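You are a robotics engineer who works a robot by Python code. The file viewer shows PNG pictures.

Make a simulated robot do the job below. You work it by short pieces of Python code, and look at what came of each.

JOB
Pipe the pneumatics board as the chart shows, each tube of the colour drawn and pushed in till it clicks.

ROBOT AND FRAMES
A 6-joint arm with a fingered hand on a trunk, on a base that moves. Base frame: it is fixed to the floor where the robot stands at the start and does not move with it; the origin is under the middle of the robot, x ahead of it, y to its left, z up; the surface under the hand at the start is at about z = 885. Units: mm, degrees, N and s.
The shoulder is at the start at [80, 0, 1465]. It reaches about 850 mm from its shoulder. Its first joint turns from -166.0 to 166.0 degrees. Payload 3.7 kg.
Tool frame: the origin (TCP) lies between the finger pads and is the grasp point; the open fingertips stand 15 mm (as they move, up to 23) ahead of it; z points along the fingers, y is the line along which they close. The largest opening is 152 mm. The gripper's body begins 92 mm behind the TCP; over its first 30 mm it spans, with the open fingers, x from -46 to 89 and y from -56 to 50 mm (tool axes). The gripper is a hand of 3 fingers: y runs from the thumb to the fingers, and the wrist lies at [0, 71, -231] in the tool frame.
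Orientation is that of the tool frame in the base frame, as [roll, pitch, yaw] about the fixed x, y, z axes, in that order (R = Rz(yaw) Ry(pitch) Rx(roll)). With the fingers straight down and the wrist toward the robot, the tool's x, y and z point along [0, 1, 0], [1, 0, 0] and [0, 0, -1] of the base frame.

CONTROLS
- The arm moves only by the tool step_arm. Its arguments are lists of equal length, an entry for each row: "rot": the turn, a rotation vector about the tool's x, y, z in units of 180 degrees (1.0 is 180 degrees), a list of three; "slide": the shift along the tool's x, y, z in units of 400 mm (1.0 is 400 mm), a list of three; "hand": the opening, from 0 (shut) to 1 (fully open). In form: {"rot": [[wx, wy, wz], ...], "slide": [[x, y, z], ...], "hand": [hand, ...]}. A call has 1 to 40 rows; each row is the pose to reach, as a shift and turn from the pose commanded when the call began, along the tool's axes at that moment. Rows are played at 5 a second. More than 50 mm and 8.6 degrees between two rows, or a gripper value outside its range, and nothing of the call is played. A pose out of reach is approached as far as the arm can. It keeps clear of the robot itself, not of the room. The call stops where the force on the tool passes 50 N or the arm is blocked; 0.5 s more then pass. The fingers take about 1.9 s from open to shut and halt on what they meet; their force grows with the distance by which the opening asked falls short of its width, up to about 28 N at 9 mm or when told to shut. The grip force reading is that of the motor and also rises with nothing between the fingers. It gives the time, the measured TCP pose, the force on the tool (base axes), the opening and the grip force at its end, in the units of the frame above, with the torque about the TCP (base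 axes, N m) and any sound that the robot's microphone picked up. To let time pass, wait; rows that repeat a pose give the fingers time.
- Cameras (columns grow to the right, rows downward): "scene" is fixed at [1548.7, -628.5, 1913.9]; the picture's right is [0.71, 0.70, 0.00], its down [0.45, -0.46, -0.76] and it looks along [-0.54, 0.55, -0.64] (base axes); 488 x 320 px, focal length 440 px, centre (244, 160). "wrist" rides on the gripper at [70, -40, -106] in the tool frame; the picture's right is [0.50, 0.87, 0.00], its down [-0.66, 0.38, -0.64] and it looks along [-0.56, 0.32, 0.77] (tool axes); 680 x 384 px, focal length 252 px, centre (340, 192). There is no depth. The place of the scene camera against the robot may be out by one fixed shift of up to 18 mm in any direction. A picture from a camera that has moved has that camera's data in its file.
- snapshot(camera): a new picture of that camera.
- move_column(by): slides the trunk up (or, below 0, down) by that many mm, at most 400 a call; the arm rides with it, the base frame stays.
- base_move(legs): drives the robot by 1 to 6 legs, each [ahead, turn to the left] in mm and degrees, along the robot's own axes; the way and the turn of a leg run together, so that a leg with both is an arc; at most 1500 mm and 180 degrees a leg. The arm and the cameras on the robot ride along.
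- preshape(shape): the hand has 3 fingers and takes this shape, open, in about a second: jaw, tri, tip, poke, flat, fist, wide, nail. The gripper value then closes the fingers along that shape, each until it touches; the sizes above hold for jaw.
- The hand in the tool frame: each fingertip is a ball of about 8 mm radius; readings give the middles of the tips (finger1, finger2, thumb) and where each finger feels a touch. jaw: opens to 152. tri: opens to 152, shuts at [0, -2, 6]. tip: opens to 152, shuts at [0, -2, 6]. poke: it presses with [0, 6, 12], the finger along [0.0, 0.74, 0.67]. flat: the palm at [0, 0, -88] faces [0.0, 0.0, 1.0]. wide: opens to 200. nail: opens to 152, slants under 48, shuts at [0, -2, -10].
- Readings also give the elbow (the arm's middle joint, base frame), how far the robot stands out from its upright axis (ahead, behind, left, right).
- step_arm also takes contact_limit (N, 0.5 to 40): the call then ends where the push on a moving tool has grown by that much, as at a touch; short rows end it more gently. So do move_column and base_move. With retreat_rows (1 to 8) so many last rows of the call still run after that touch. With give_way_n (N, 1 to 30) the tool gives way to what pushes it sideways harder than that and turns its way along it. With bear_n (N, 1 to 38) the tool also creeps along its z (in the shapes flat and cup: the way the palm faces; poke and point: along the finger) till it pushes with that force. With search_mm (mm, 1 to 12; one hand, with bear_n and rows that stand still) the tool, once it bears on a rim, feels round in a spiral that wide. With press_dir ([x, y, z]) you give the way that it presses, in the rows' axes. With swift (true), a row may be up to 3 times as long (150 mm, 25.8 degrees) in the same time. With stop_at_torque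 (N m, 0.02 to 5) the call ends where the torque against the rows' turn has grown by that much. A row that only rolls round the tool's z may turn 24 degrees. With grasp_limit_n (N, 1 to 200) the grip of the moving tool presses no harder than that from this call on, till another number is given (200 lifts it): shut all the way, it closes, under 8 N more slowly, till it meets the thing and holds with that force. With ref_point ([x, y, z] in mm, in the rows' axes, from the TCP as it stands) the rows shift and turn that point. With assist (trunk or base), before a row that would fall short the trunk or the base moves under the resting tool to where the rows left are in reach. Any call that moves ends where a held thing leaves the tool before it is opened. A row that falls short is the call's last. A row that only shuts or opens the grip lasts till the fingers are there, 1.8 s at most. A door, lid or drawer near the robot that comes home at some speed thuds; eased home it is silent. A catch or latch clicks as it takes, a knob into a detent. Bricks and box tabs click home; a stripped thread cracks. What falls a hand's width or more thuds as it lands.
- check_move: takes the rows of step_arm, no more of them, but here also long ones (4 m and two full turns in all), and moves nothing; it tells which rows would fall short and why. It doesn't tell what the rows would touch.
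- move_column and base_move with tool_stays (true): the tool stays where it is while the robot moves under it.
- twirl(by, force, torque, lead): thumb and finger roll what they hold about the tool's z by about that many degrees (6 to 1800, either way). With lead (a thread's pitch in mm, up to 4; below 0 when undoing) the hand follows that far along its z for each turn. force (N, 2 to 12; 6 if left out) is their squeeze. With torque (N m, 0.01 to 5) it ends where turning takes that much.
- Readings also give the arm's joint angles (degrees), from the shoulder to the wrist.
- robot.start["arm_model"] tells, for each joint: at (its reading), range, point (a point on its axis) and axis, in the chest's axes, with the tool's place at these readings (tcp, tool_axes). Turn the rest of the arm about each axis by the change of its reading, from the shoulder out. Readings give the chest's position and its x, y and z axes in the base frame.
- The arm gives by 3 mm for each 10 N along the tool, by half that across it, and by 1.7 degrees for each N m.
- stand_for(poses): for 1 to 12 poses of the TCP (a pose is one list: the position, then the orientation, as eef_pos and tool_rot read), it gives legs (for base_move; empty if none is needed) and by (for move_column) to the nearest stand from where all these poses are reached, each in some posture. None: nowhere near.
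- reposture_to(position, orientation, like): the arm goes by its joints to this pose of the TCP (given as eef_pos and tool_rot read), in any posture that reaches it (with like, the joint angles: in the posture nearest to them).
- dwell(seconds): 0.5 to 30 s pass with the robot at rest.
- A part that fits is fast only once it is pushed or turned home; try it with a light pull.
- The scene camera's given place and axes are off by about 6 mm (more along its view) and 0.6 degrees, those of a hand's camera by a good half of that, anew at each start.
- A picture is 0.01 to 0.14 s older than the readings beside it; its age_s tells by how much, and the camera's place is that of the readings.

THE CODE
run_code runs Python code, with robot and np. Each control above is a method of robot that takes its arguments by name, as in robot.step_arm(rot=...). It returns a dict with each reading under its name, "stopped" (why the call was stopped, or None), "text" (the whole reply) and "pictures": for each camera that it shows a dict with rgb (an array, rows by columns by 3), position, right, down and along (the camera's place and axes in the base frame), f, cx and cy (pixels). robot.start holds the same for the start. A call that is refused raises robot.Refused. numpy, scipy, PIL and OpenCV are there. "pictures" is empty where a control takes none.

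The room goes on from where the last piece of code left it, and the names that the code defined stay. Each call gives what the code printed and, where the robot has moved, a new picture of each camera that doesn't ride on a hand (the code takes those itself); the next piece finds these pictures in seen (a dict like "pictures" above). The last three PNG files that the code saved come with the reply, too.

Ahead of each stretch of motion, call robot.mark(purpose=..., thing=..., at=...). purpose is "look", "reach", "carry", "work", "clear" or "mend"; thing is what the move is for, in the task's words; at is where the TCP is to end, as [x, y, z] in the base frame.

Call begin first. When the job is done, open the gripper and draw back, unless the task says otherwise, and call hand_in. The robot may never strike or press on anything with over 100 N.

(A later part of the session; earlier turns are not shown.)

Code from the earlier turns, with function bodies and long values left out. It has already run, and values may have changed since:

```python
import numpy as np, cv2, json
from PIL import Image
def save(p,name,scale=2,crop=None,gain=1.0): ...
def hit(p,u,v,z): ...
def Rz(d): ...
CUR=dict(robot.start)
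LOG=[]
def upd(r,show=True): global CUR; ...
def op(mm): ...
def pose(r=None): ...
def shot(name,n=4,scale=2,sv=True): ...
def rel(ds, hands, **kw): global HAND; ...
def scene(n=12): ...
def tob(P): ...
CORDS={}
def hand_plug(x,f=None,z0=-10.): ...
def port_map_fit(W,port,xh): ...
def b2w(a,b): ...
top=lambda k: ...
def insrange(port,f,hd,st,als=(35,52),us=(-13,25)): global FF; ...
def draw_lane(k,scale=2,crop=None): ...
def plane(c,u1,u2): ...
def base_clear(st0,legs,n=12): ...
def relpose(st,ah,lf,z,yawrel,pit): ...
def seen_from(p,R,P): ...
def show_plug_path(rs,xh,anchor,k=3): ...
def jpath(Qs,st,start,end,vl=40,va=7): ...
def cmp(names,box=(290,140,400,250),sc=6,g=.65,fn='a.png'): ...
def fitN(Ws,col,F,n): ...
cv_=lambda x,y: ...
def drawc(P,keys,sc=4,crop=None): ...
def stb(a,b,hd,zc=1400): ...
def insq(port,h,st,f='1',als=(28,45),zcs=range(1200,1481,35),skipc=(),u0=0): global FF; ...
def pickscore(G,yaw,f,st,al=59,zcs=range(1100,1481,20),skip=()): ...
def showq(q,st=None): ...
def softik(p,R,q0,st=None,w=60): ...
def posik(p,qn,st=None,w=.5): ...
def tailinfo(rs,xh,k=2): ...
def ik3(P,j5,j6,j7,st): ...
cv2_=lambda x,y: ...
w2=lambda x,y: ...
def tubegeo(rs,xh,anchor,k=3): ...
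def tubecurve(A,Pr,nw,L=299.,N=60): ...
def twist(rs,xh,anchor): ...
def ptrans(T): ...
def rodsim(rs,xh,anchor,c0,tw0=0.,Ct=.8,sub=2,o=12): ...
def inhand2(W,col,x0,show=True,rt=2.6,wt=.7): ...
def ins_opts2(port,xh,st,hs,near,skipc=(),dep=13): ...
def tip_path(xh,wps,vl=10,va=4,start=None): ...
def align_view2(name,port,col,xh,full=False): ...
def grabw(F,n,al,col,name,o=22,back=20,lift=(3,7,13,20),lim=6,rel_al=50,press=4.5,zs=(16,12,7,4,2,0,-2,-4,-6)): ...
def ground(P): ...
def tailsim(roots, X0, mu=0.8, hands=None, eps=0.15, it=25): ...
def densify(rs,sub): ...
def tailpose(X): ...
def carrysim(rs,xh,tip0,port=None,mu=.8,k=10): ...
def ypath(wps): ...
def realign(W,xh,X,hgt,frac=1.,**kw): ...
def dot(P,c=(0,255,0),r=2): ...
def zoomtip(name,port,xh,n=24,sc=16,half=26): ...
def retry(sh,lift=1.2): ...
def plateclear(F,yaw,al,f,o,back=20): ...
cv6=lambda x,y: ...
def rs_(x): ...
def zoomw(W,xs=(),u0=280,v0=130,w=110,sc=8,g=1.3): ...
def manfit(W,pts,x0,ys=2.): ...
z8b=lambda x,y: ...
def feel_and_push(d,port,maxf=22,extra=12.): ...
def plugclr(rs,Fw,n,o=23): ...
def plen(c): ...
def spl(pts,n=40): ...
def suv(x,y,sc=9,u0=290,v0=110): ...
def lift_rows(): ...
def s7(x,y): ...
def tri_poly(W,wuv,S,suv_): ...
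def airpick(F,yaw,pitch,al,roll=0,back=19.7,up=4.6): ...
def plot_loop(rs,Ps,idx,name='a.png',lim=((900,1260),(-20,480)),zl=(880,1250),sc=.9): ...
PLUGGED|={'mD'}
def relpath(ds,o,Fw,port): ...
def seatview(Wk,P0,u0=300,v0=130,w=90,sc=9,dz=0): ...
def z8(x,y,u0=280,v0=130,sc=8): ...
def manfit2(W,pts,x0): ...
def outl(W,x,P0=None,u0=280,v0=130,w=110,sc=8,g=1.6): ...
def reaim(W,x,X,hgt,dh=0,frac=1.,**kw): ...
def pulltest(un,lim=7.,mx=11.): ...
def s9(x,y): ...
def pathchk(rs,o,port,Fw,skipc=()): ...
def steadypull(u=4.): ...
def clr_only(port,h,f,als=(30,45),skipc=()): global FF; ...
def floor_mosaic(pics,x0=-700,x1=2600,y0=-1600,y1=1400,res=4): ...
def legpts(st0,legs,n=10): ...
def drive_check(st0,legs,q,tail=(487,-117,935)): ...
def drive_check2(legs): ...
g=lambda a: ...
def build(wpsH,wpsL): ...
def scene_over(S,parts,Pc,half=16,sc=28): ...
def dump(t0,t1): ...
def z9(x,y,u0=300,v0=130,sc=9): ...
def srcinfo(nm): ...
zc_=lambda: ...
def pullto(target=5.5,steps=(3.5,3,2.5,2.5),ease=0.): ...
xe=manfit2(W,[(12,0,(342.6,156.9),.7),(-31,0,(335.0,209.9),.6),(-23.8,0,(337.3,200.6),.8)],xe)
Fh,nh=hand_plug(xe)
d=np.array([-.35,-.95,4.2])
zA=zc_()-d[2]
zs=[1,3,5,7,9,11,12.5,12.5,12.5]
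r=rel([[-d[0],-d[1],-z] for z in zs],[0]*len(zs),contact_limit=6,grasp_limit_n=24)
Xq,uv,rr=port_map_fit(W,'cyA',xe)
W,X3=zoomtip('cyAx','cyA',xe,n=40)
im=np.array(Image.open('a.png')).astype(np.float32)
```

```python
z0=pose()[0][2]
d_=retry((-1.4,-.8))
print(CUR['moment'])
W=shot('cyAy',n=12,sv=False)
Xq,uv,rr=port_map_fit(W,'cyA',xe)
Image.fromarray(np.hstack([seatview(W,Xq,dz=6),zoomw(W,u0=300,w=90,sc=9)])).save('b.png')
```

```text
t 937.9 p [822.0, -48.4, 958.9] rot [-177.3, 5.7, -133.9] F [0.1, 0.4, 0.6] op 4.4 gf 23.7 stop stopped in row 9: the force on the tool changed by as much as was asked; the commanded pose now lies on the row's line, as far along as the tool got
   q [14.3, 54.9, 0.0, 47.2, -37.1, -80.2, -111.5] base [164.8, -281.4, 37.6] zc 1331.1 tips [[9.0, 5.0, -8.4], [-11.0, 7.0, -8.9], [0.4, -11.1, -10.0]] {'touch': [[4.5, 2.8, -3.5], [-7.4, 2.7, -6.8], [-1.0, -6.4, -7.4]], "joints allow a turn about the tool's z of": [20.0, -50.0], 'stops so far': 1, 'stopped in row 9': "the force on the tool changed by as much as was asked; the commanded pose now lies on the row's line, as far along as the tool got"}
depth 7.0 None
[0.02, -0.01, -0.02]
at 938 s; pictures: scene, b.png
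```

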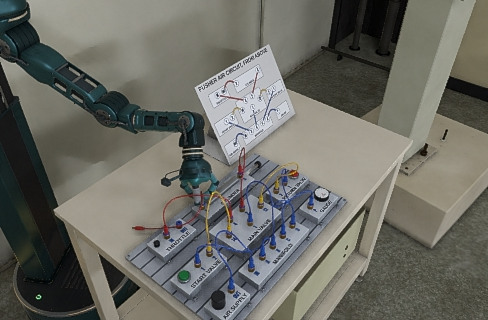

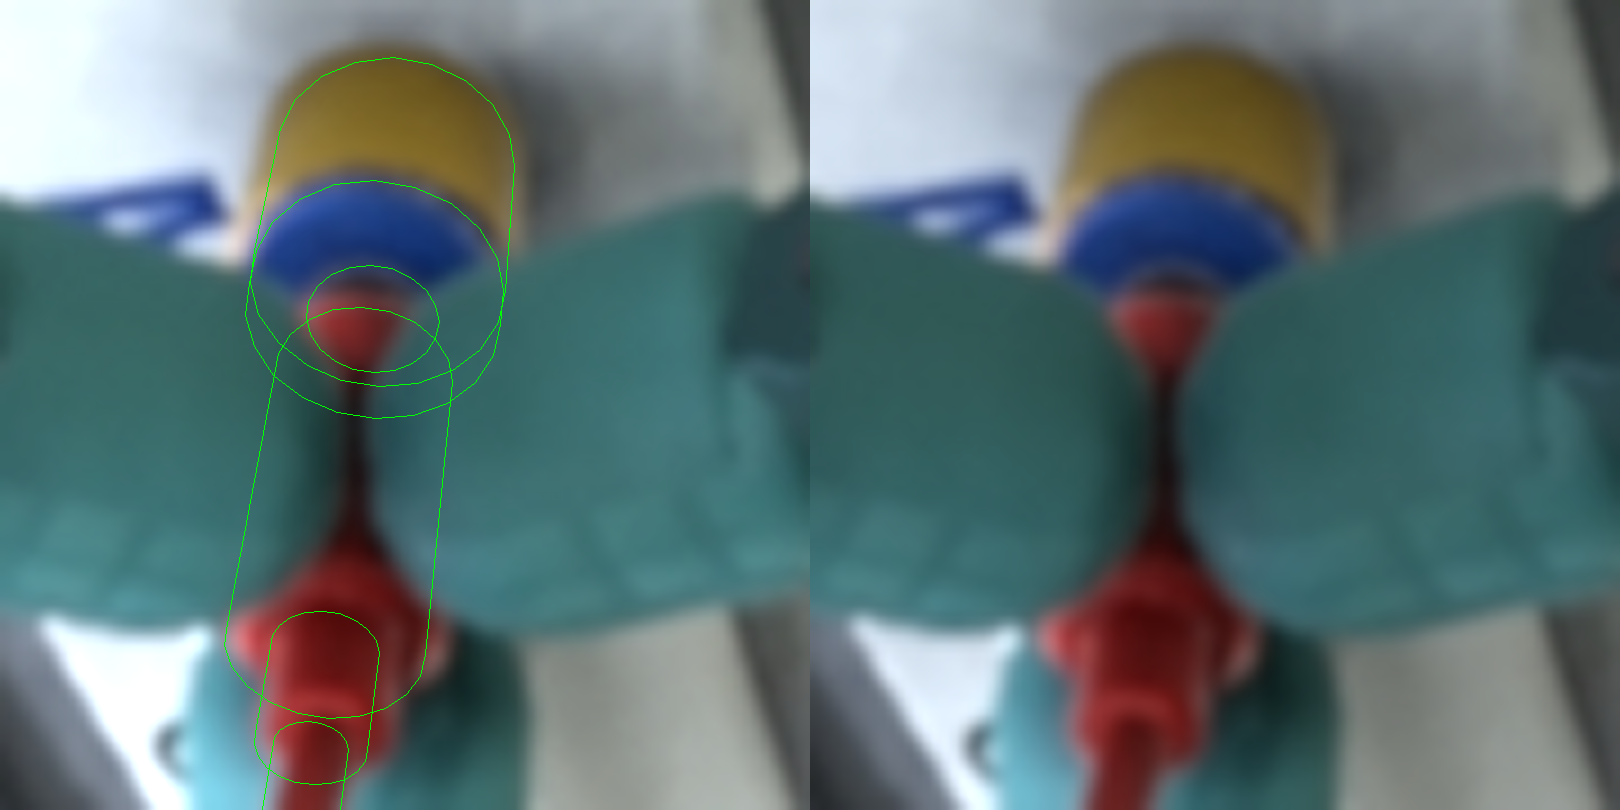

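```python
robot.mark(purpose='work',thing='red tube end into cylinder port A',at=[822,-48,951])
zs=list(np.arange(2.5,25.1,2.5))+[25,25,25]
r=rel([[-3.2*z/25,-1.3*z/25,-z] for z in zs],[0]*len(zs),contact_limit=28)
print(r.get('heard'),r['moment'],r.get('mean force'))
W=shot('cyAz',n=12,sv=False)
Xq,uv,rr=port_map_fit(W,'cyA',xe)
Image.fromarray(np.hstack([seatview(W,Xq,dz=0),zoomw(W,u0=300,w=90,sc=9)])).save('b.png')
```

```text
t 940.7 p [822.8, -48.3, 950.4] rot [-176.8, 6.8, -133.8] F [0.8, -0.4, 24.7] op 5.8 gf 23.9 stop None
   q [14.3, 54.4, 0.0, 46.0, -37.7, -78.0, -109.7] base [164.7, -281.4, 37.6] zc 1331.9 tips [[9.2, 4.9, -10.0], [-12.2, 7.0, -9.9], [0.4, -11.1, -10.0]] {'mean force': [0.85, -0.56, 24.76], 'touch': [[4.1, 2.9, -3.0], [-6.9, 3.4, -6.4], [-1.2, -6.1, -6.5]], "joints allow a turn about the tool's z of": [20.0, -50.0], 'heard': 'snap', 'stops so far': 1}
snap [0.04, -0.01, 0.0] [0.85, -0.56, 24.76]
at 941 s; pictures: scene, b.png
```

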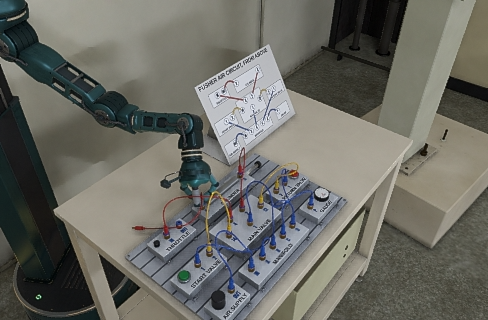

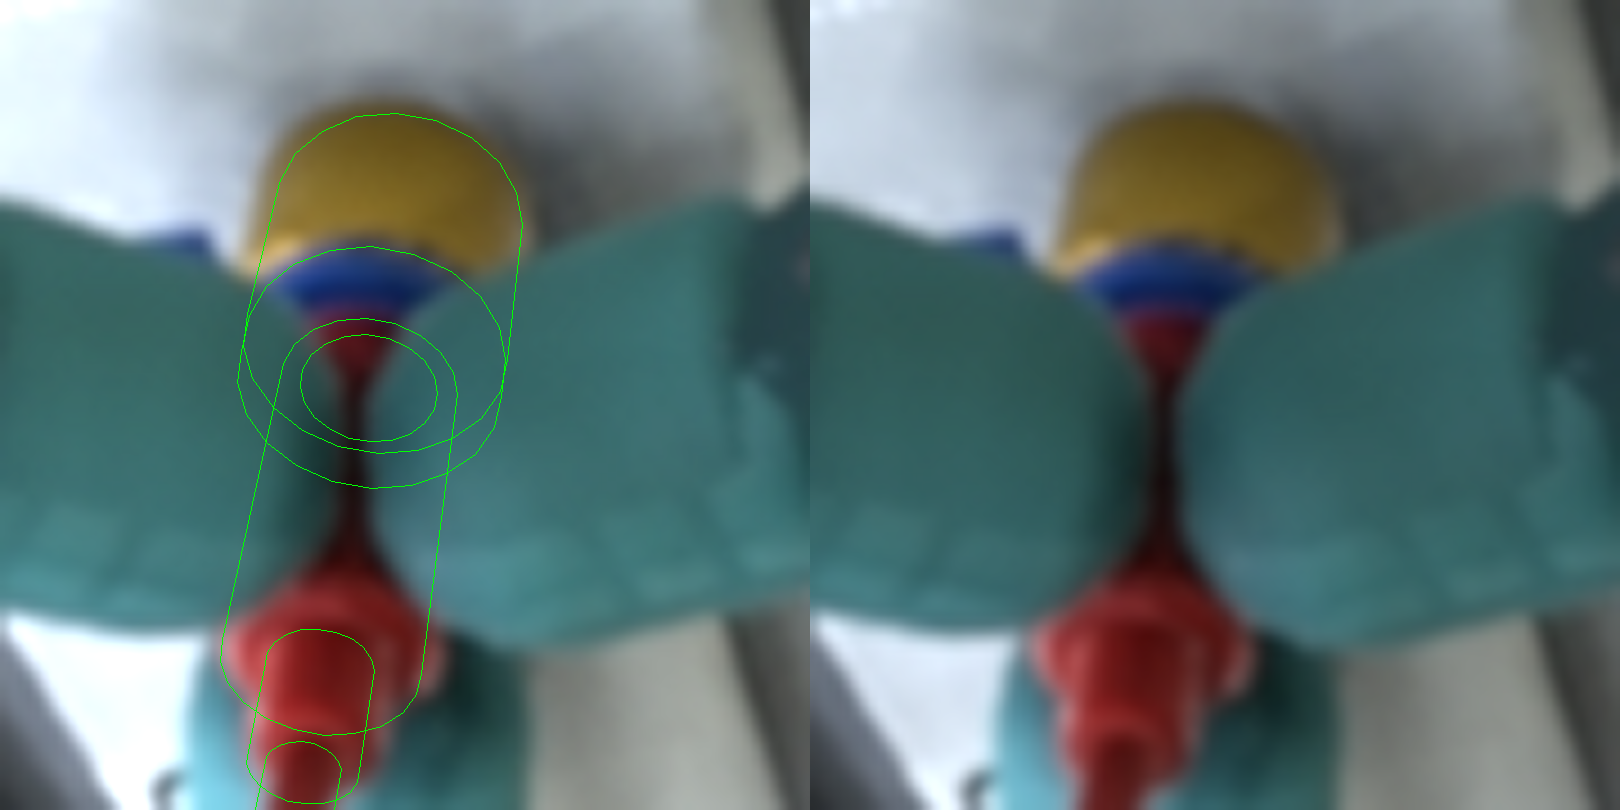

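```python
robot.mark(purpose='work',thing='light test pull on the red tube in cylinder port A',at=[822,-48,954])
r=rel([[1,.4,7],[2,.8,14],[2.9,1.2,20],[3.2,1.3,23],[3.2,1.3,23],[3.2,1.3,23]],[0]*6);print(r['mean force'])
if r['mean force'][2]>-5.5: res_=pullto(5.5,(2.5,2))
W=shot('cyA2a',n=12,sv=False)
Xq,uv,rr=port_map_fit(W,'cyA',xe)
Image.fromarray(np.hstack([seatview(W,Xq,dz=0),zoomw(W,u0=300,w=90,sc=9)])).save('b.png')
```

```text
t 942.0 p [822.8, -48.7, 952.7] rot [-177.5, 5.4, -133.9] F [-2.0, -2.0, -7.2] op 3.8 gf 23.9 stop None
   q [14.3, 55.0, 0.0, 46.0, -37.2, -79.5, -110.9] base [164.7, -281.4, 37.6] zc 1330.8 tips [[9.5, 5.0, -9.2], [-10.5, 7.2, -9.0], [0.4, -11.3, -8.2]] {'mean force': [-1.51, -1.44, -6.26], 'touch': [[4.2, 1.6, -3.5], [-6.3, 3.7, -6.7], [-1.7, -6.0, -6.8]], "joints allow a turn about the tool's z of": [20.0, -50.0], 'stops so far': 1}
[-1.51, -1.44, -6.26]
at 942 s; pictures: scene, b.png
```

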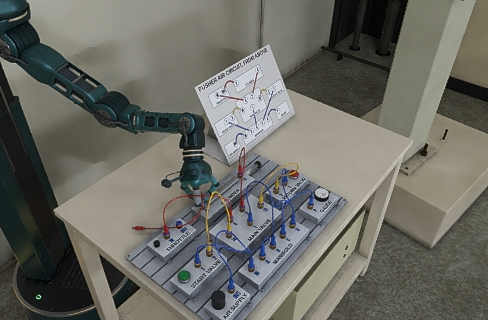

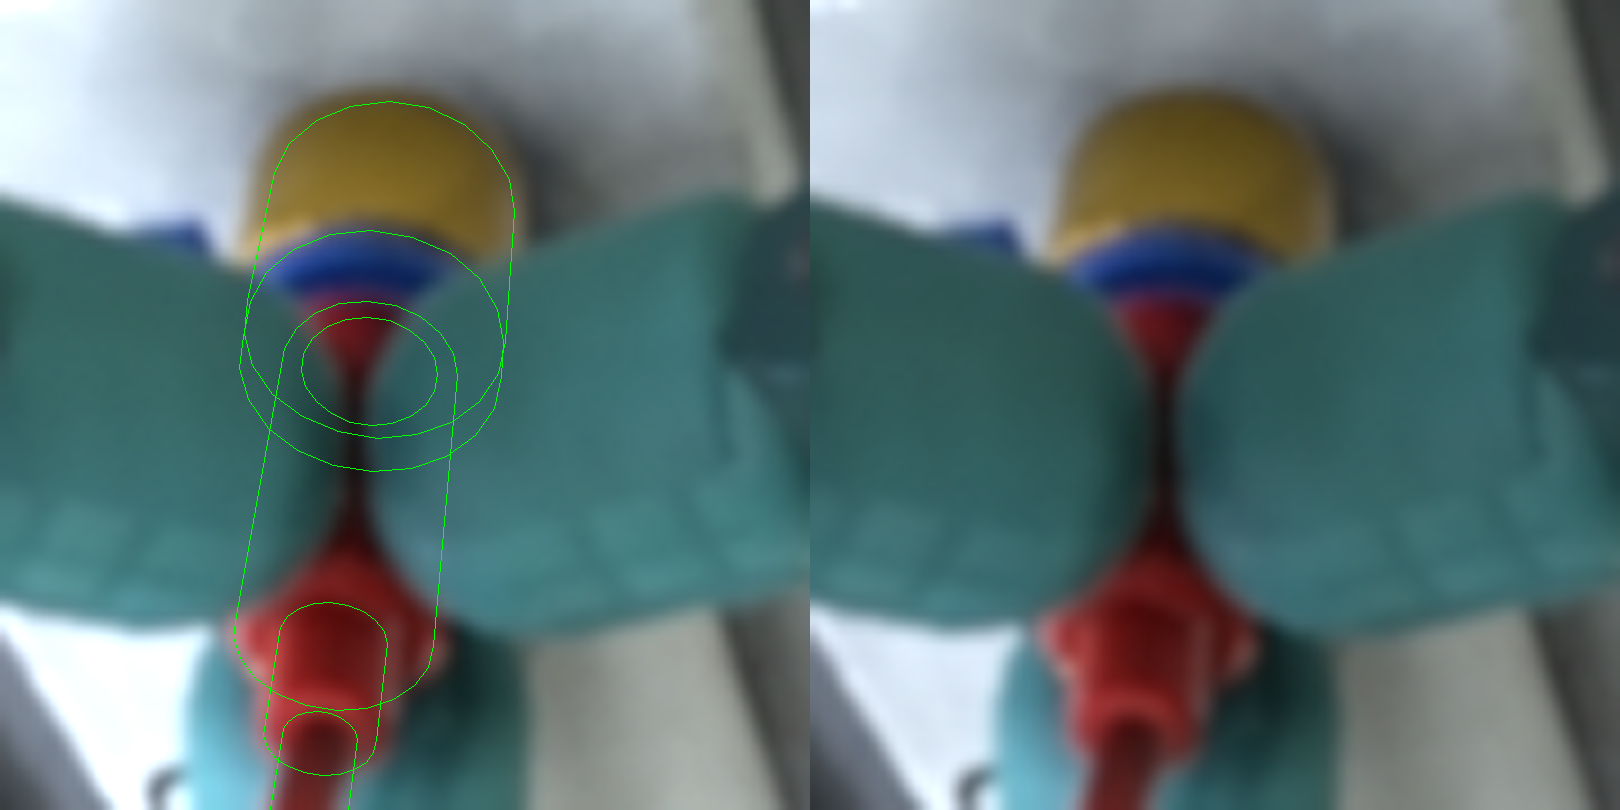

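```python
PLUGGED|={'cyA'}
for i in (31,32,33,43,44,45,58,59,60,75,76,77,93,94,95):
    q=LOG[i];print(i,q['eef_pos'],'F',q['ft_force'],q.get('mean force'),'M',q['moment'],q.get('heard') or '',(q['stopped'] or '')[:60])
S=scene(24)
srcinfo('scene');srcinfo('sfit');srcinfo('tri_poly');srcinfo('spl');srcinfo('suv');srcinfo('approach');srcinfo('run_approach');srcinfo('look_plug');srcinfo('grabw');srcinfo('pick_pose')
crop=S['rgb'][130:270,100:280]
Image.fromarray(np.clip(cv2.resize(crop.astype(np.float32),None,fx=8,fy=8,interpolation=cv2.INTER_CUBIC)*1.25,0,255).astype(np.uint8)).save('a.png')
save(W,'b.png',2)
```

```text
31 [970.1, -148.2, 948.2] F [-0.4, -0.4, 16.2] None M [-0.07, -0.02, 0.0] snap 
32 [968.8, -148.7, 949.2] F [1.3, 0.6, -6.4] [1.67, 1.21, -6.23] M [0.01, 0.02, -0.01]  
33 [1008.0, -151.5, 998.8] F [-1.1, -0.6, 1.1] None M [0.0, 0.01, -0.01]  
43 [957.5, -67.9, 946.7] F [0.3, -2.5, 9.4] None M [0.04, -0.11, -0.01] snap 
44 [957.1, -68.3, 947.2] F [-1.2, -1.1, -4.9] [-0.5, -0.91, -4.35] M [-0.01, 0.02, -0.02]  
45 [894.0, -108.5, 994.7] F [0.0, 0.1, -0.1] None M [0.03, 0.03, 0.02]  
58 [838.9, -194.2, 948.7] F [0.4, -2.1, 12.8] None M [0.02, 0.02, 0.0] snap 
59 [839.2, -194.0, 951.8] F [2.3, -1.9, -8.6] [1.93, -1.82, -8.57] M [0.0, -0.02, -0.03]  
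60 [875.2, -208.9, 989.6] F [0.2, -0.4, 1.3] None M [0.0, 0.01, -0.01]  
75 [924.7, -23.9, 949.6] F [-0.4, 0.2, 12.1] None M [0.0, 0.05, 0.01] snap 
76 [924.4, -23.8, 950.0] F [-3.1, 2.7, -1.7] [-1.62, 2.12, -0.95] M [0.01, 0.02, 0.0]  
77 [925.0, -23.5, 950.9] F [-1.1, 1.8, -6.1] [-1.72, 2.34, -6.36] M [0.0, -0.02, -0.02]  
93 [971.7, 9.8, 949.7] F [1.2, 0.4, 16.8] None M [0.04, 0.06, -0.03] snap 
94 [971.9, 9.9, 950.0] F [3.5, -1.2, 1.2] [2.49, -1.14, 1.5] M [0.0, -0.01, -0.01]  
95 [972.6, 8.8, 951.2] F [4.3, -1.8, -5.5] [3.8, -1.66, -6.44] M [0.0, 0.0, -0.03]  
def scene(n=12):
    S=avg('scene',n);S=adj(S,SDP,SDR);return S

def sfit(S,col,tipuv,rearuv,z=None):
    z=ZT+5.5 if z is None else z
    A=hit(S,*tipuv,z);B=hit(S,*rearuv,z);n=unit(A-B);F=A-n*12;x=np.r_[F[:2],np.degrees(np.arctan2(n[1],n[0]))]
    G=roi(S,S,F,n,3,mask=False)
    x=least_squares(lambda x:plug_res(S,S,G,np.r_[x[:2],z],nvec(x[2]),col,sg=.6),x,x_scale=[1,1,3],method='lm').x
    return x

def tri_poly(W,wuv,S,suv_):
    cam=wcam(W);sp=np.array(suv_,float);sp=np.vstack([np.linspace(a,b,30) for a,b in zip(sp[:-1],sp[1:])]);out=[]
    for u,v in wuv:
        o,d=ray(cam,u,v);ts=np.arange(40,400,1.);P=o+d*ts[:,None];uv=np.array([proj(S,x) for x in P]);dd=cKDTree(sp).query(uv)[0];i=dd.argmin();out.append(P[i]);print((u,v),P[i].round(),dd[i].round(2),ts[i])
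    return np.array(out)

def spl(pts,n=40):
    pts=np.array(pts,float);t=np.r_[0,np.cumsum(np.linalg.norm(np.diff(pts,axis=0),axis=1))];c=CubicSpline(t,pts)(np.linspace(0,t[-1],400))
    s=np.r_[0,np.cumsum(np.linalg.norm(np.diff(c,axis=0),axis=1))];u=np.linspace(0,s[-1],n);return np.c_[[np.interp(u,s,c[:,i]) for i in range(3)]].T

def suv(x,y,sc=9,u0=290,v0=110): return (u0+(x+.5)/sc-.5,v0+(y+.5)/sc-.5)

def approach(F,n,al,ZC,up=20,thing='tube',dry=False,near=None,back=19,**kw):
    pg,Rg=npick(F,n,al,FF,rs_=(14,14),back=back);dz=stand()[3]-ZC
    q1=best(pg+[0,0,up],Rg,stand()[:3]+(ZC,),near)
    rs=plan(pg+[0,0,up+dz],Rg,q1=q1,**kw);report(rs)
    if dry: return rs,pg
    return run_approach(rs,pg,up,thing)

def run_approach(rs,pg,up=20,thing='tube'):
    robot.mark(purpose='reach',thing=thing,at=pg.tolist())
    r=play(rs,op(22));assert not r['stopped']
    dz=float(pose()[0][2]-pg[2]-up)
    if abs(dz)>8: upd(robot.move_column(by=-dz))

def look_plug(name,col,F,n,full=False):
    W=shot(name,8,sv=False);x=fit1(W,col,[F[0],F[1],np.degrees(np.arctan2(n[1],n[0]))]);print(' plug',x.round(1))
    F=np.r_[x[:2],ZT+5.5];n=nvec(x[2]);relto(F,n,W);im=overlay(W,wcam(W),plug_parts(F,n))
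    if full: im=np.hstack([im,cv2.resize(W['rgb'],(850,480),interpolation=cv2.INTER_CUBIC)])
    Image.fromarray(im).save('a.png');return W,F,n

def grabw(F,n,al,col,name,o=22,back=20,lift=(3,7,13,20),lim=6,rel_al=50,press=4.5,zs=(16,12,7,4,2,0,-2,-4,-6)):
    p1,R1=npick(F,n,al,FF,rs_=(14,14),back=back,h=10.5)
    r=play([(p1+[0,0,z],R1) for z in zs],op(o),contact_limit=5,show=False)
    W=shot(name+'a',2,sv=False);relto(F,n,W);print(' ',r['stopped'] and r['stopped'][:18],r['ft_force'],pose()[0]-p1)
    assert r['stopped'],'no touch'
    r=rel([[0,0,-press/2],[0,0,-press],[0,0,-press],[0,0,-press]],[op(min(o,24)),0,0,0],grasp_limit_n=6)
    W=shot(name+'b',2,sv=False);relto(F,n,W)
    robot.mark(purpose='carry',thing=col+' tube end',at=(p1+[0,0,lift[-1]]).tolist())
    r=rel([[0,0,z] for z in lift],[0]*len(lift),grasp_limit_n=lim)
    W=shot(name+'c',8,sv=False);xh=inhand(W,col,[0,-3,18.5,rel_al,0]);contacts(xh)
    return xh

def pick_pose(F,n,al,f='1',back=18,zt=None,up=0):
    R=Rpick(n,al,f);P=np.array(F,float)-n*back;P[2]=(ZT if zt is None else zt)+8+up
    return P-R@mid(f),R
at 942 s; pictures: a.png, b.png
```

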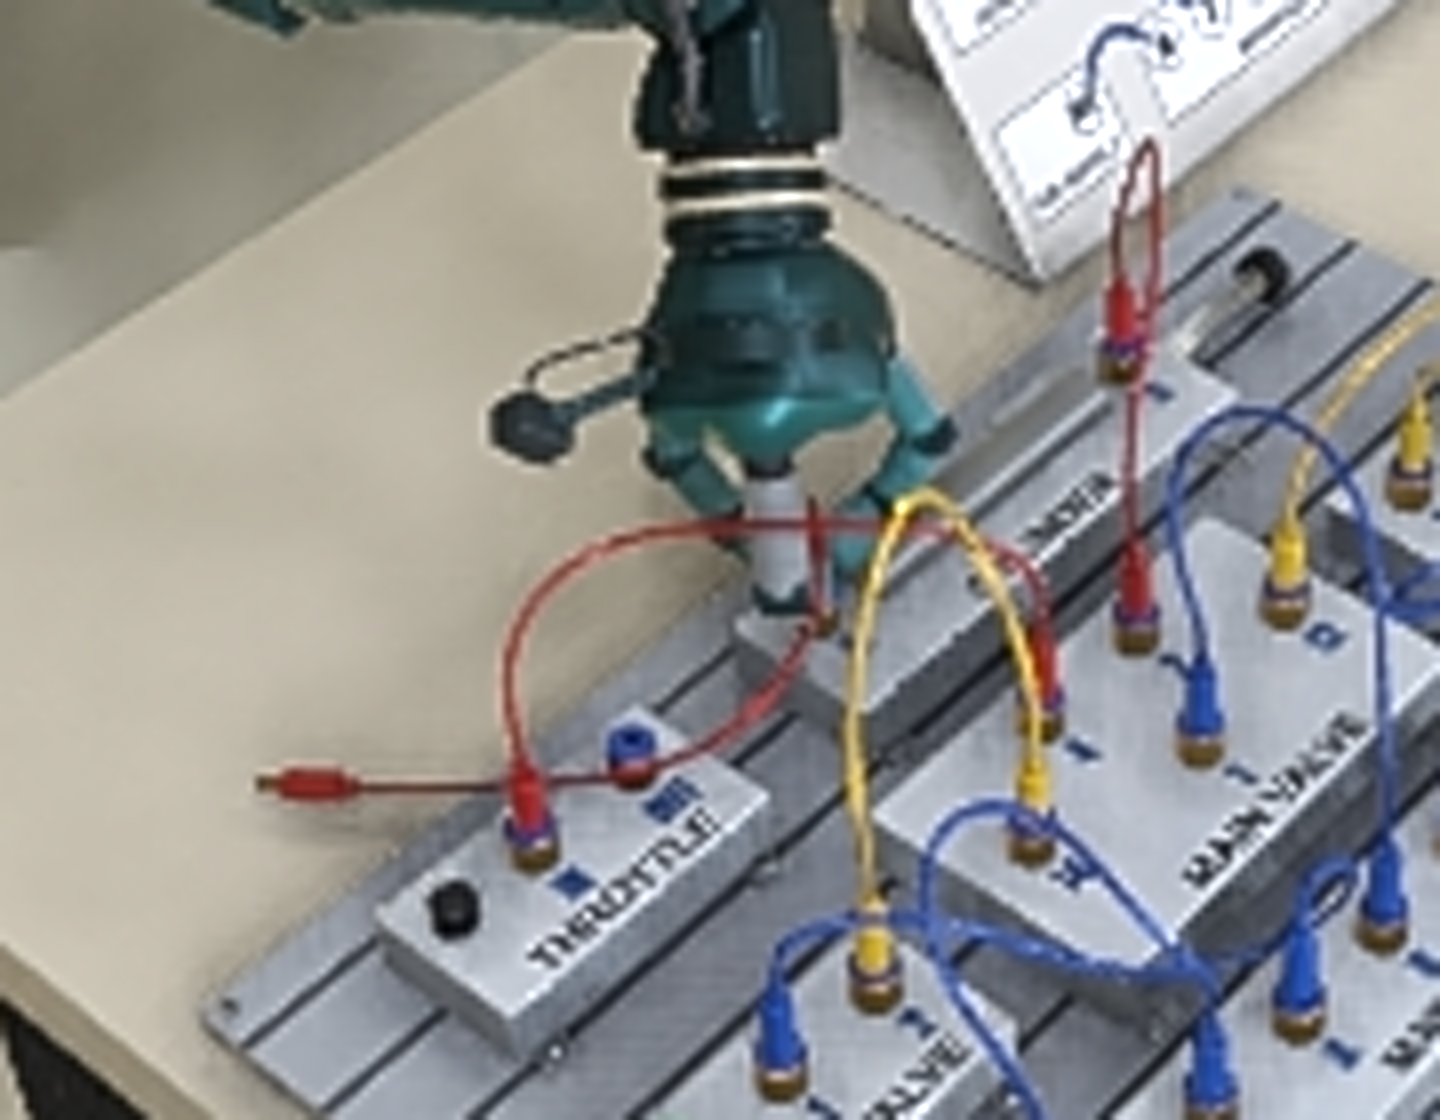

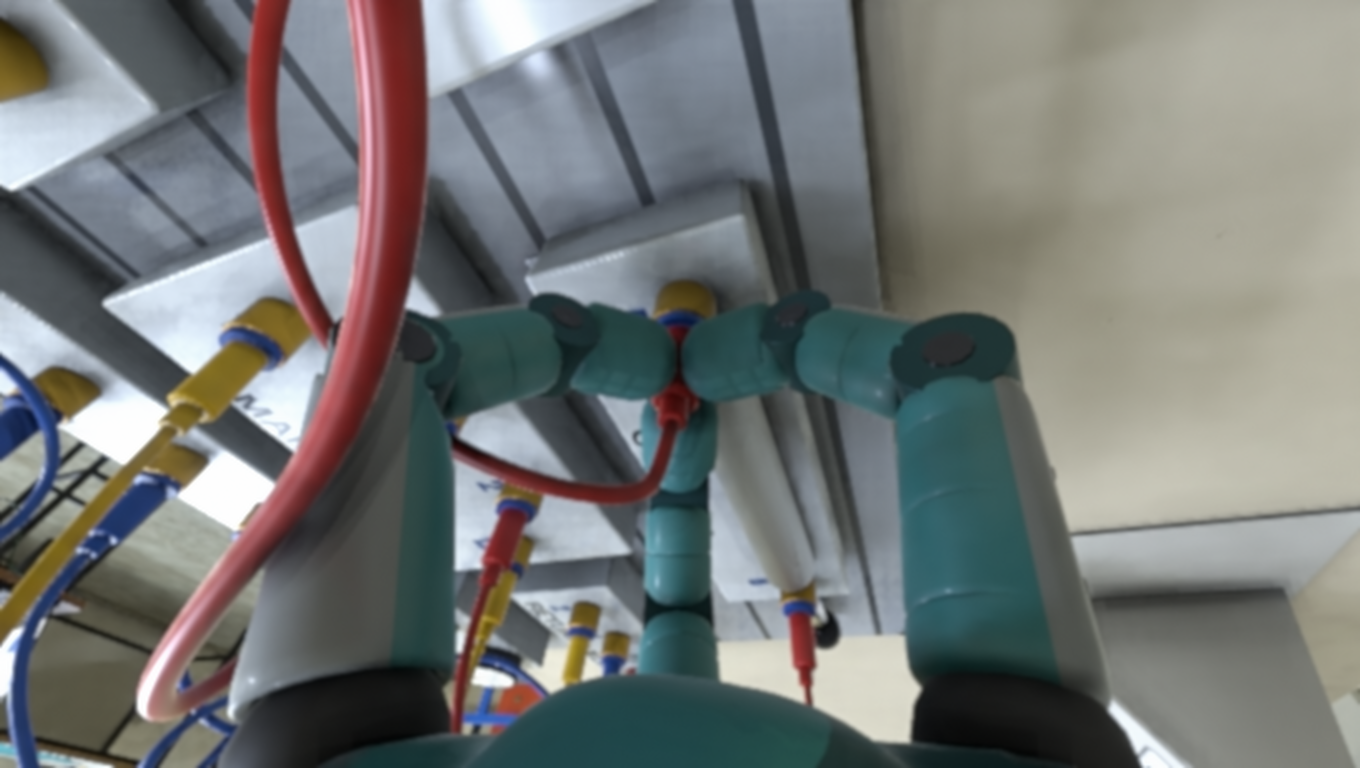

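```python
tip=suv(260,783,8,100,130);rear=suv(355,786,8,100,130)
for z in (889.3,900,910,920,930): print(z,hit(S,*tip,z).round(),hit(S,*rear,z).round(),round(np.linalg.norm(hit(S,*tip,z)-hit(S,*rear,z)),1))
Fw=np.array([824.3,-47.3,942.4])
p,R=pose();print(p,R.T@(Fw+[0,0,18]-p))
for hd in (190,196,205):
    e=Rz(hd)@[1,0,0]
    ds=[np.zeros(3),[0,0,-2],e*6+[0,0,0],e*16+[0,0,4],e*32+[0,0,10],e*52+[0,0,18],e*75+[0,0,28]]
    print(hd);relpath(ds,28,Fw,'cyA')
```

```text
889.3 [ 708. -230.  889.] [ 735. -206.  889.] 36.1
900 [ 717. -234.  900.] [ 743. -210.  900.] 35.7
910 [ 725. -238.  910.] [ 751. -214.  910.] 35.4
920 [ 734. -242.  920.] [ 759. -219.  920.] 35.0
930 [ 742. -246.  930.] [ 767. -223.  930.] 34.7
[822.44983326 -48.56049127 952.74613754] [-2.92222515 -0.77424156 -7.37934387]
190
plug [6.9, 6.5, 6.2, 6.0, 5.9, 5.9, 5.9, 6.2, 6.8, 8.4, 10.6, 13.3, 16.4, 20.6, 25.2, 29.9, 34.8, 39.8, 44.6, 49.4, 54.5]
[(13, 18, -10, 8), (11, 18, -11, 8), (13, 18, -6, 8), (17, 18, -7, 7), (27, 18, -4, 6), (45, 18, 1, 5), (68, 19, 17, 5)]
rows 7 err 0.0 margin 18.0 J4min 43.0 |J6|min 78.0 dq 9 elbow z 1100 chart 183 qend [  12.   42.    0.   80.  -38.  -97. -122.]
196
plug [6.9, 6.3, 5.9, 5.5, 5.3, 5.2, 5.4, 6.0, 6.8, 8.8, 11.3, 14.3, 17.5, 21.9, 26.6, 31.4, 36.4, 42.1, 47.2, 52.5, 57.7]
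[(13, 18, -10, 8), (11, 18, -11, 8), (13, 18, -6, 8), (17, 18, -6, 7), (27, 18, -6, 6), (45, 19, -4, 5), (68, 19, 12, 5)]
rows 7 err 0.0 margin 18.0 J4min 43.0 |J6|min 78.0 dq 9 elbow z 1098 chart 190 qend [  13.   41.    0.   80.  -37.  -97. -123.]
205
plug [6.9, 6.1, 5.4, 4.8, 4.4, 3.9, 3.7, 3.9, 4.5, 6.1, 8.4, 11.3, 14.5, 18.9, 23.6, 28.4, 32.5, 36.8, 41.5, 46.5, 51.7]
[(13, 18, -10, 8), (11, 18, -11, 8), (13, 18, -7, 8), (18, 18, -6, 7), (29, 18, -5, 6), (45, 19, -6, 5), (67, 20, 6, 5)]
rows 7 err 0.0 margin 19.0 J4min 43.0 |J6|min 78.0 dq 9 elbow z 1098 chart 201 qend [  15.   41.    0.   81.  -37.  -96. -124.]
at 942 s; pictures: none, as the robot has not moved
```

```python
e=Rz(187)@[1,0,0];p,R=pose()
ds=[[0,0,-3],[0,0,-4],[0,0,-4],e*6+[0,0,-3],e*16+[0,0,1],e*32+[0,0,8],e*52+[0,0,17],e*75+[0,0,28]]
robot.mark(purpose='clear',thing='red tube end in cylinder port A',at=(p+ds[-1]).tolist())
r=rel(ds,[op(10),op(20),op(26)]+[op(26)]*5)
W=shot('rel_cyA',n=12)
S=scene(24);crop=S['rgb'][130:270,100:280]
Image.fromarray(np.clip(cv2.resize(crop.astype(np.float32),None,fx=8,fy=8,interpolation=cv2.INTER_CUBIC)*1.25,0,255).astype(np.uint8)).save('a.png')
```

```text
t 944.6 p [749.2, -55.9, 984.8] rot [-177.3, 5.8, -133.9] F [0.5, -0.2, 0.6] op 26.8 gf 0.1 stop None
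   q [11.8, 41.4, 0.0, 81.2, -37.9, -97.8, -122.0] base [164.7, -281.4, 37.6] zc 1331.0 tips [[19.2, 10.5, -9.7], [-19.6, 11.3, -9.8], [-0.1, -21.3, -10.1]] {"joints allow a turn about the tool's z of": [30.0, -50.0], 'stops so far': 1}
at 945 s; pictures: scene, rel_cyA.png, a.png
```

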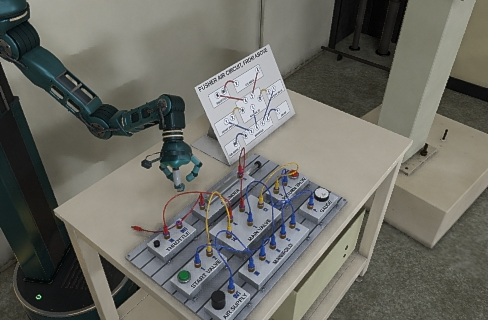

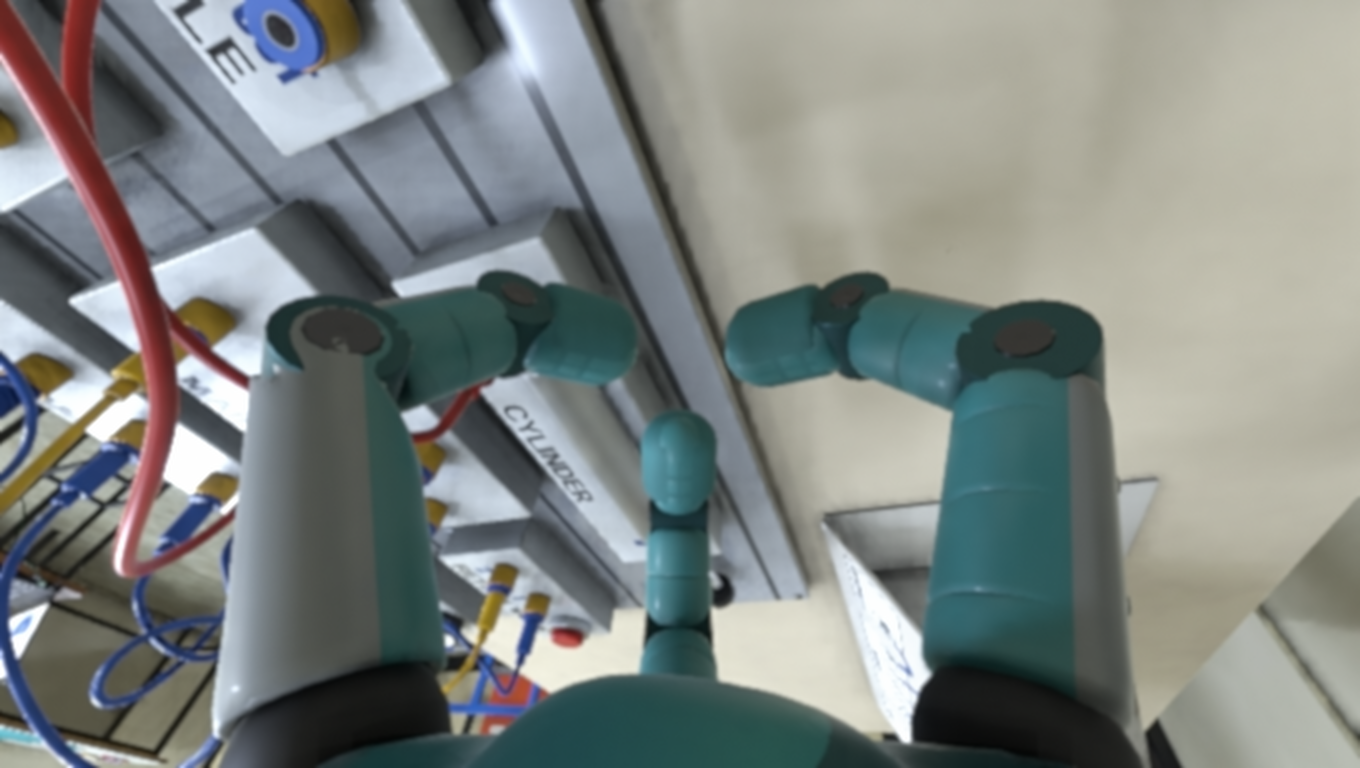

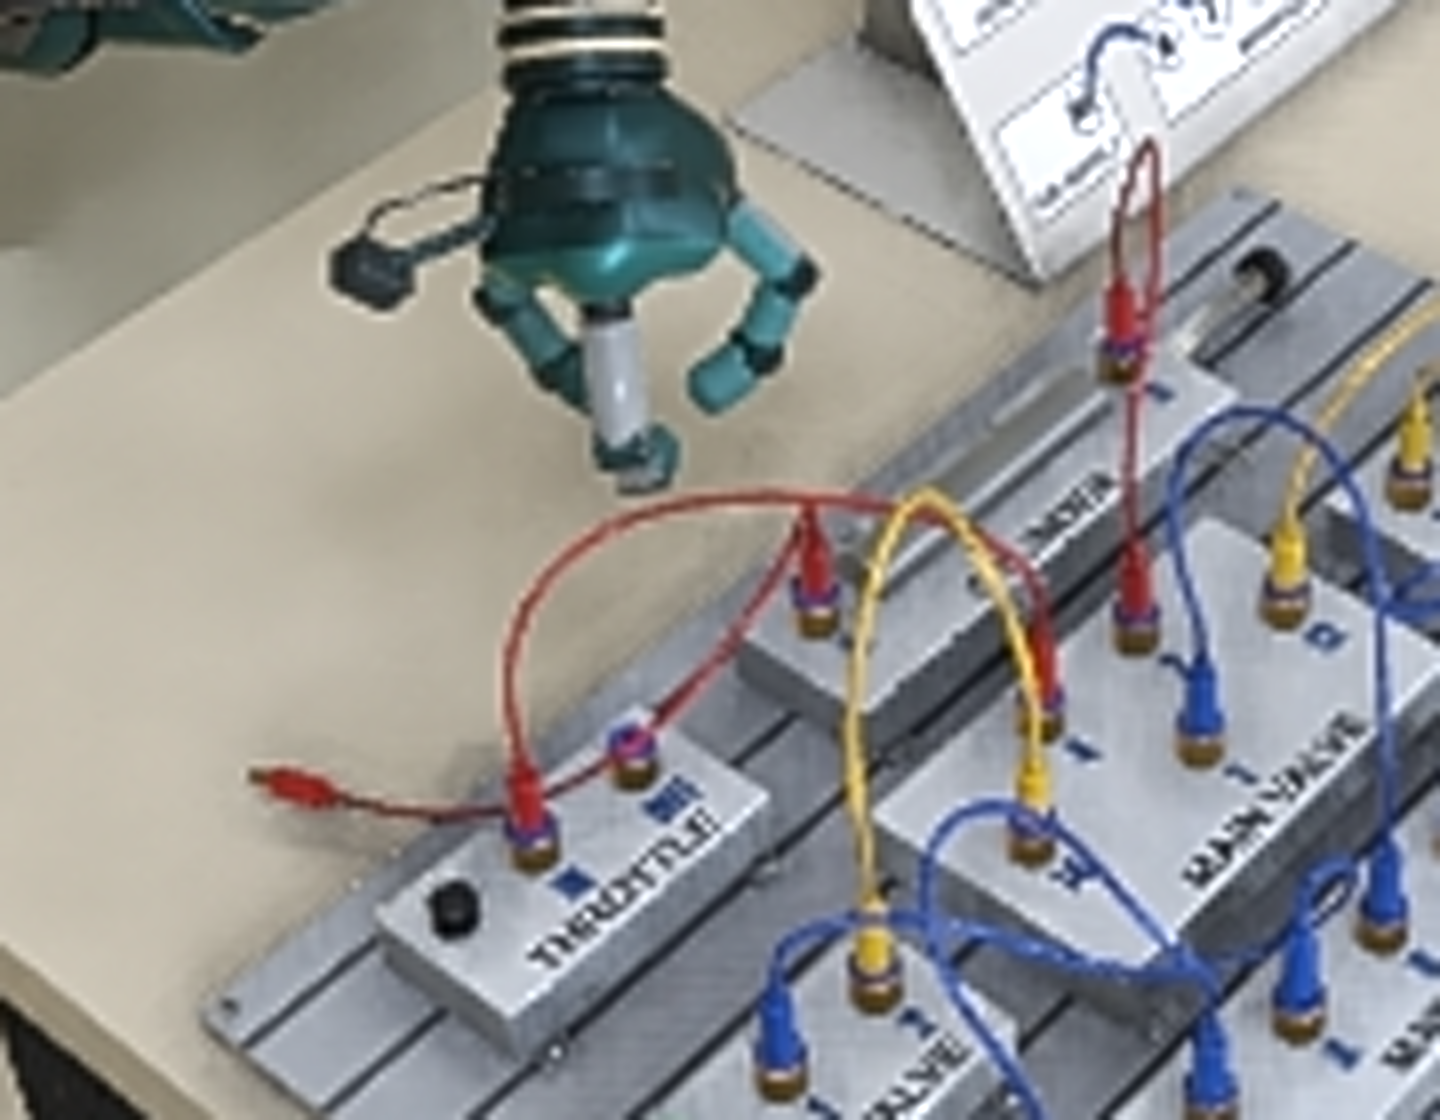

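```python
tip=suv(250,775,8,100,130);rear=suv(345,797,8,100,130)
for z in (889.3,900,910,920,930,940):
    A=hit(S,*tip,z);B=hit(S,*rear,z);print(z,A.round(),B.round(),round(np.linalg.norm(A-B),1),round(np.degrees(np.arctan2(*(A-B)[[1,0]]))),tob(A).round())
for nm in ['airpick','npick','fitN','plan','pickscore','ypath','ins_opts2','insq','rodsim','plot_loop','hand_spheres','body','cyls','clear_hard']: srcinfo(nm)
print({k:round(plen(v)) for k,v in CORDS.items()})
```

```text
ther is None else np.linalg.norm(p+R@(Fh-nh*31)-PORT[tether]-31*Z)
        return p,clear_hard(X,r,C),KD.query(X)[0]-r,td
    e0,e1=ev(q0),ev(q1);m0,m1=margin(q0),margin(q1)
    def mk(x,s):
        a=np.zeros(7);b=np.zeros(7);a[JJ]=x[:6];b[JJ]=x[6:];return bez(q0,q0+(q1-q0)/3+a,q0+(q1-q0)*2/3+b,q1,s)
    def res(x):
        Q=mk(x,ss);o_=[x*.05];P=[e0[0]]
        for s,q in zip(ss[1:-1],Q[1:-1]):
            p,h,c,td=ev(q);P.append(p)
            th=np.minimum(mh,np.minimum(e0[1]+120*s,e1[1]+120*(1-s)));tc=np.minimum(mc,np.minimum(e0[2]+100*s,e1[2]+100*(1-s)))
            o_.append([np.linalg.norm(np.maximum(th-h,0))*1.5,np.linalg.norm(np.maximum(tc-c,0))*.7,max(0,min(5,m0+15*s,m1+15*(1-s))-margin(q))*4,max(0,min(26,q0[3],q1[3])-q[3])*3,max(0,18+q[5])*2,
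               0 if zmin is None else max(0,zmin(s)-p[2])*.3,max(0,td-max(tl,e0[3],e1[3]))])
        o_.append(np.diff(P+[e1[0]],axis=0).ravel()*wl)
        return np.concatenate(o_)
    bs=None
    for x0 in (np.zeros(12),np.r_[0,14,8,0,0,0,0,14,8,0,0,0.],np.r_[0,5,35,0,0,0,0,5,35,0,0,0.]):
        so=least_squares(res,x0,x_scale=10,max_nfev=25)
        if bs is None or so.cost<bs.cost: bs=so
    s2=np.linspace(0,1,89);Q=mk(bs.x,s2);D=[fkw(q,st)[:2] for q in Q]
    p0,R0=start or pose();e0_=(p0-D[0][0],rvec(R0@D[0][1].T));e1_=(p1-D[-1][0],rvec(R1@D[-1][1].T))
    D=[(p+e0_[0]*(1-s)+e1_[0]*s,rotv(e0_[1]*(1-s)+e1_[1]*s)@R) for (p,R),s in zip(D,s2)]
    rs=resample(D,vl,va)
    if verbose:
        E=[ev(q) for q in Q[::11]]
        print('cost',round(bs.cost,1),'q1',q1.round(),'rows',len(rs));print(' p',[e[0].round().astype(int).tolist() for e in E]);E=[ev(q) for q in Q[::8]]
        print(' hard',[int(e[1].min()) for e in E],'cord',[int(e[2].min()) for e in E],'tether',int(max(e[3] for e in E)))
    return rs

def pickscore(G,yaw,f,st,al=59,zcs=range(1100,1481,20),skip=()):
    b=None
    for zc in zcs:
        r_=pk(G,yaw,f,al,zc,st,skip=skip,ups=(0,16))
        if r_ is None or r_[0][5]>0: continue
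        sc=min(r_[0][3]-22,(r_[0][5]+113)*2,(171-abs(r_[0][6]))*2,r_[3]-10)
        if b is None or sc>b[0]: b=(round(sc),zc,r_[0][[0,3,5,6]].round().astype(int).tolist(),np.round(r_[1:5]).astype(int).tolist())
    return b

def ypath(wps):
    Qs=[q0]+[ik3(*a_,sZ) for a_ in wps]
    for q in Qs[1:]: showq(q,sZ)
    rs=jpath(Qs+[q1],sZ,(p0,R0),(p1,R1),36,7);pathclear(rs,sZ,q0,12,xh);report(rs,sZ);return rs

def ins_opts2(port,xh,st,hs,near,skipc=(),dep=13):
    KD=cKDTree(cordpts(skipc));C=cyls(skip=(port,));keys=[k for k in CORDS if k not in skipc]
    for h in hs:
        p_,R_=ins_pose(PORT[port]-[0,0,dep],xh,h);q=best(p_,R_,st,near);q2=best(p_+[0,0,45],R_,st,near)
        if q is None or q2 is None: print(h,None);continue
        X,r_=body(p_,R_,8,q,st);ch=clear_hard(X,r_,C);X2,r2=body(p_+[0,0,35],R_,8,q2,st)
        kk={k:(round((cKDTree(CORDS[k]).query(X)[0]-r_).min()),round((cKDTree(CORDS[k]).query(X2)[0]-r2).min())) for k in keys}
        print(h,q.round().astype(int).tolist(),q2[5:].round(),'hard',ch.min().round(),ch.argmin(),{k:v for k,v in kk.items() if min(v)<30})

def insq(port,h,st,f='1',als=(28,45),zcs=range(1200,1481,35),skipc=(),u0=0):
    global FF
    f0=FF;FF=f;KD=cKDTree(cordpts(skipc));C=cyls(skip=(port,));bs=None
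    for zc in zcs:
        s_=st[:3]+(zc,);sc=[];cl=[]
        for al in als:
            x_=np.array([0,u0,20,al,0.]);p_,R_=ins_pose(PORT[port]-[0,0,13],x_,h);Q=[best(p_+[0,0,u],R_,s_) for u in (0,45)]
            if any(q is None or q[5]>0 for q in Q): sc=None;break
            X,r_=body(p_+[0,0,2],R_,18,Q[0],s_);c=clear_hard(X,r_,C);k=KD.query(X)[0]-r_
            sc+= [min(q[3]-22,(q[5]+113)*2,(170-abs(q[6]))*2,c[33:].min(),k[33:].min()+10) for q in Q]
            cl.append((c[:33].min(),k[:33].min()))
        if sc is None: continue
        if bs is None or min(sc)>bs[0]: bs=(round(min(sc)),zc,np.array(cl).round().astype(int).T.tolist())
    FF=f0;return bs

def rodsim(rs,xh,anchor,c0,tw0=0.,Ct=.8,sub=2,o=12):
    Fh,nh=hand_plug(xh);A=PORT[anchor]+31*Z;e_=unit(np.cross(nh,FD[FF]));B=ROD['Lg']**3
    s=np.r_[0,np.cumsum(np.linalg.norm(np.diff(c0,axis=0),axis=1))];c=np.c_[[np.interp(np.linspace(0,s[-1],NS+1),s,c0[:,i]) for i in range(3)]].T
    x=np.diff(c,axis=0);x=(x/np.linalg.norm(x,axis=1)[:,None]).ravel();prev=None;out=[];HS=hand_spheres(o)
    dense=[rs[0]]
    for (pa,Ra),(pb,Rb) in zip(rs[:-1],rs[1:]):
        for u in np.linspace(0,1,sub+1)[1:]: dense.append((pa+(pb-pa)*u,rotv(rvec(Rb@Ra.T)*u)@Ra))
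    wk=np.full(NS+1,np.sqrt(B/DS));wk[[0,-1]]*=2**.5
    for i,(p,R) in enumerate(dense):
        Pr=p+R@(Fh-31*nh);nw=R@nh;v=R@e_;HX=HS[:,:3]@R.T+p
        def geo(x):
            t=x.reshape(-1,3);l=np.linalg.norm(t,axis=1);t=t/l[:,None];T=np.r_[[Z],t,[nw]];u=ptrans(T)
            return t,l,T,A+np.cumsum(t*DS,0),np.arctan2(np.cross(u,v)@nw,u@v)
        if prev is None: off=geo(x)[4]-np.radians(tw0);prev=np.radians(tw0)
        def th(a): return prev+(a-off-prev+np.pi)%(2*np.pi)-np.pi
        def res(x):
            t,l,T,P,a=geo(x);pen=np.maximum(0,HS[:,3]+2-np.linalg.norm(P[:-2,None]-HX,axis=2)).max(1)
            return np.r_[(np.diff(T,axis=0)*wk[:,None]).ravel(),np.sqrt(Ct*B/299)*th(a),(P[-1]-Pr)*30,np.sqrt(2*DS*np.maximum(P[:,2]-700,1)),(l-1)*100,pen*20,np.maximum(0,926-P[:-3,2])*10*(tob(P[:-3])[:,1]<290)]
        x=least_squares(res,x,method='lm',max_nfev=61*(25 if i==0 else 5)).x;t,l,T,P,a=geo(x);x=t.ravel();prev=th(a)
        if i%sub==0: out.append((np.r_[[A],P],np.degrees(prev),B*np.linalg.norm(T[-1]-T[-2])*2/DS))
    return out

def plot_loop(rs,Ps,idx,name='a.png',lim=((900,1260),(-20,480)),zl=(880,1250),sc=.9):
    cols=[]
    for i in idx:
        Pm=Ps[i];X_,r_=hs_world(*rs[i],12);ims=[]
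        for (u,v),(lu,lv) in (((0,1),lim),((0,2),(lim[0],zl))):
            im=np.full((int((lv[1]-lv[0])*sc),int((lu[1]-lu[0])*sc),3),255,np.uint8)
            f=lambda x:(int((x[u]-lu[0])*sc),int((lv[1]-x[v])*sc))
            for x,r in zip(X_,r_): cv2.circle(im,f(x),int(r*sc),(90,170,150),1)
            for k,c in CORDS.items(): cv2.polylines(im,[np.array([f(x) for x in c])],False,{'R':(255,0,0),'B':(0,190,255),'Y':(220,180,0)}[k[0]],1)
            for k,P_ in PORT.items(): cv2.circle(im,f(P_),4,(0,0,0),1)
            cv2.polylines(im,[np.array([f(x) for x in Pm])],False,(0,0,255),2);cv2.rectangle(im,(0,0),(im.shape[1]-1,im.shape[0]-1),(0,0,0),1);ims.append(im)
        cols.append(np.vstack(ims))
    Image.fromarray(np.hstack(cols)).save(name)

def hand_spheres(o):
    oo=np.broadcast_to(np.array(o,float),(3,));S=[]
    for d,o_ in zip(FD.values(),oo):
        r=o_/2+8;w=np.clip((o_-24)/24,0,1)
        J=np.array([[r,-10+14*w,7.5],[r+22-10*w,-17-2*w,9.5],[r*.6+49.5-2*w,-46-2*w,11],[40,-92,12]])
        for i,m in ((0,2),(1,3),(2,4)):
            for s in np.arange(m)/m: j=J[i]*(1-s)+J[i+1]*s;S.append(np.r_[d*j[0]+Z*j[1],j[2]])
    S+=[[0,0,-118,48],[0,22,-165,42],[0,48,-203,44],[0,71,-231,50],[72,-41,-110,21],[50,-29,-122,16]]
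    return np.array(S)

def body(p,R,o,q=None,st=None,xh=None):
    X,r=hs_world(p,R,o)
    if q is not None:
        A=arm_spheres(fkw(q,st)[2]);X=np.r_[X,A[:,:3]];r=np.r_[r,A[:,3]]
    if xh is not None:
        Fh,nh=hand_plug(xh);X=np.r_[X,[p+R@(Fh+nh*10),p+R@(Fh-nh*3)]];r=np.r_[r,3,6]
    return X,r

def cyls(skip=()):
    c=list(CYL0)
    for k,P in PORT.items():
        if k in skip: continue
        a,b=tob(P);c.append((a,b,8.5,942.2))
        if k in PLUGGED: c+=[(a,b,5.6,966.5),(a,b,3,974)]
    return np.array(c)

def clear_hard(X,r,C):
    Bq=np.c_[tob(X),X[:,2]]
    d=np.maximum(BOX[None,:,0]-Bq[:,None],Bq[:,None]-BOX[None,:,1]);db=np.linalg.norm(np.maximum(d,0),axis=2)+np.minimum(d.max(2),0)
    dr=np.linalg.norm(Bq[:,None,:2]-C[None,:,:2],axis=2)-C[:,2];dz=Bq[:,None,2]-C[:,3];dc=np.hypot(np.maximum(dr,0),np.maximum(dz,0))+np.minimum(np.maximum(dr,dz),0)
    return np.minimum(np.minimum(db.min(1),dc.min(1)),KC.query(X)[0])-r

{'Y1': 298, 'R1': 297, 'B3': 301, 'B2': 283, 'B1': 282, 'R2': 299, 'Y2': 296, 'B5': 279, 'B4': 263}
at 945 s; pictures: none, as the robot has not moved
```

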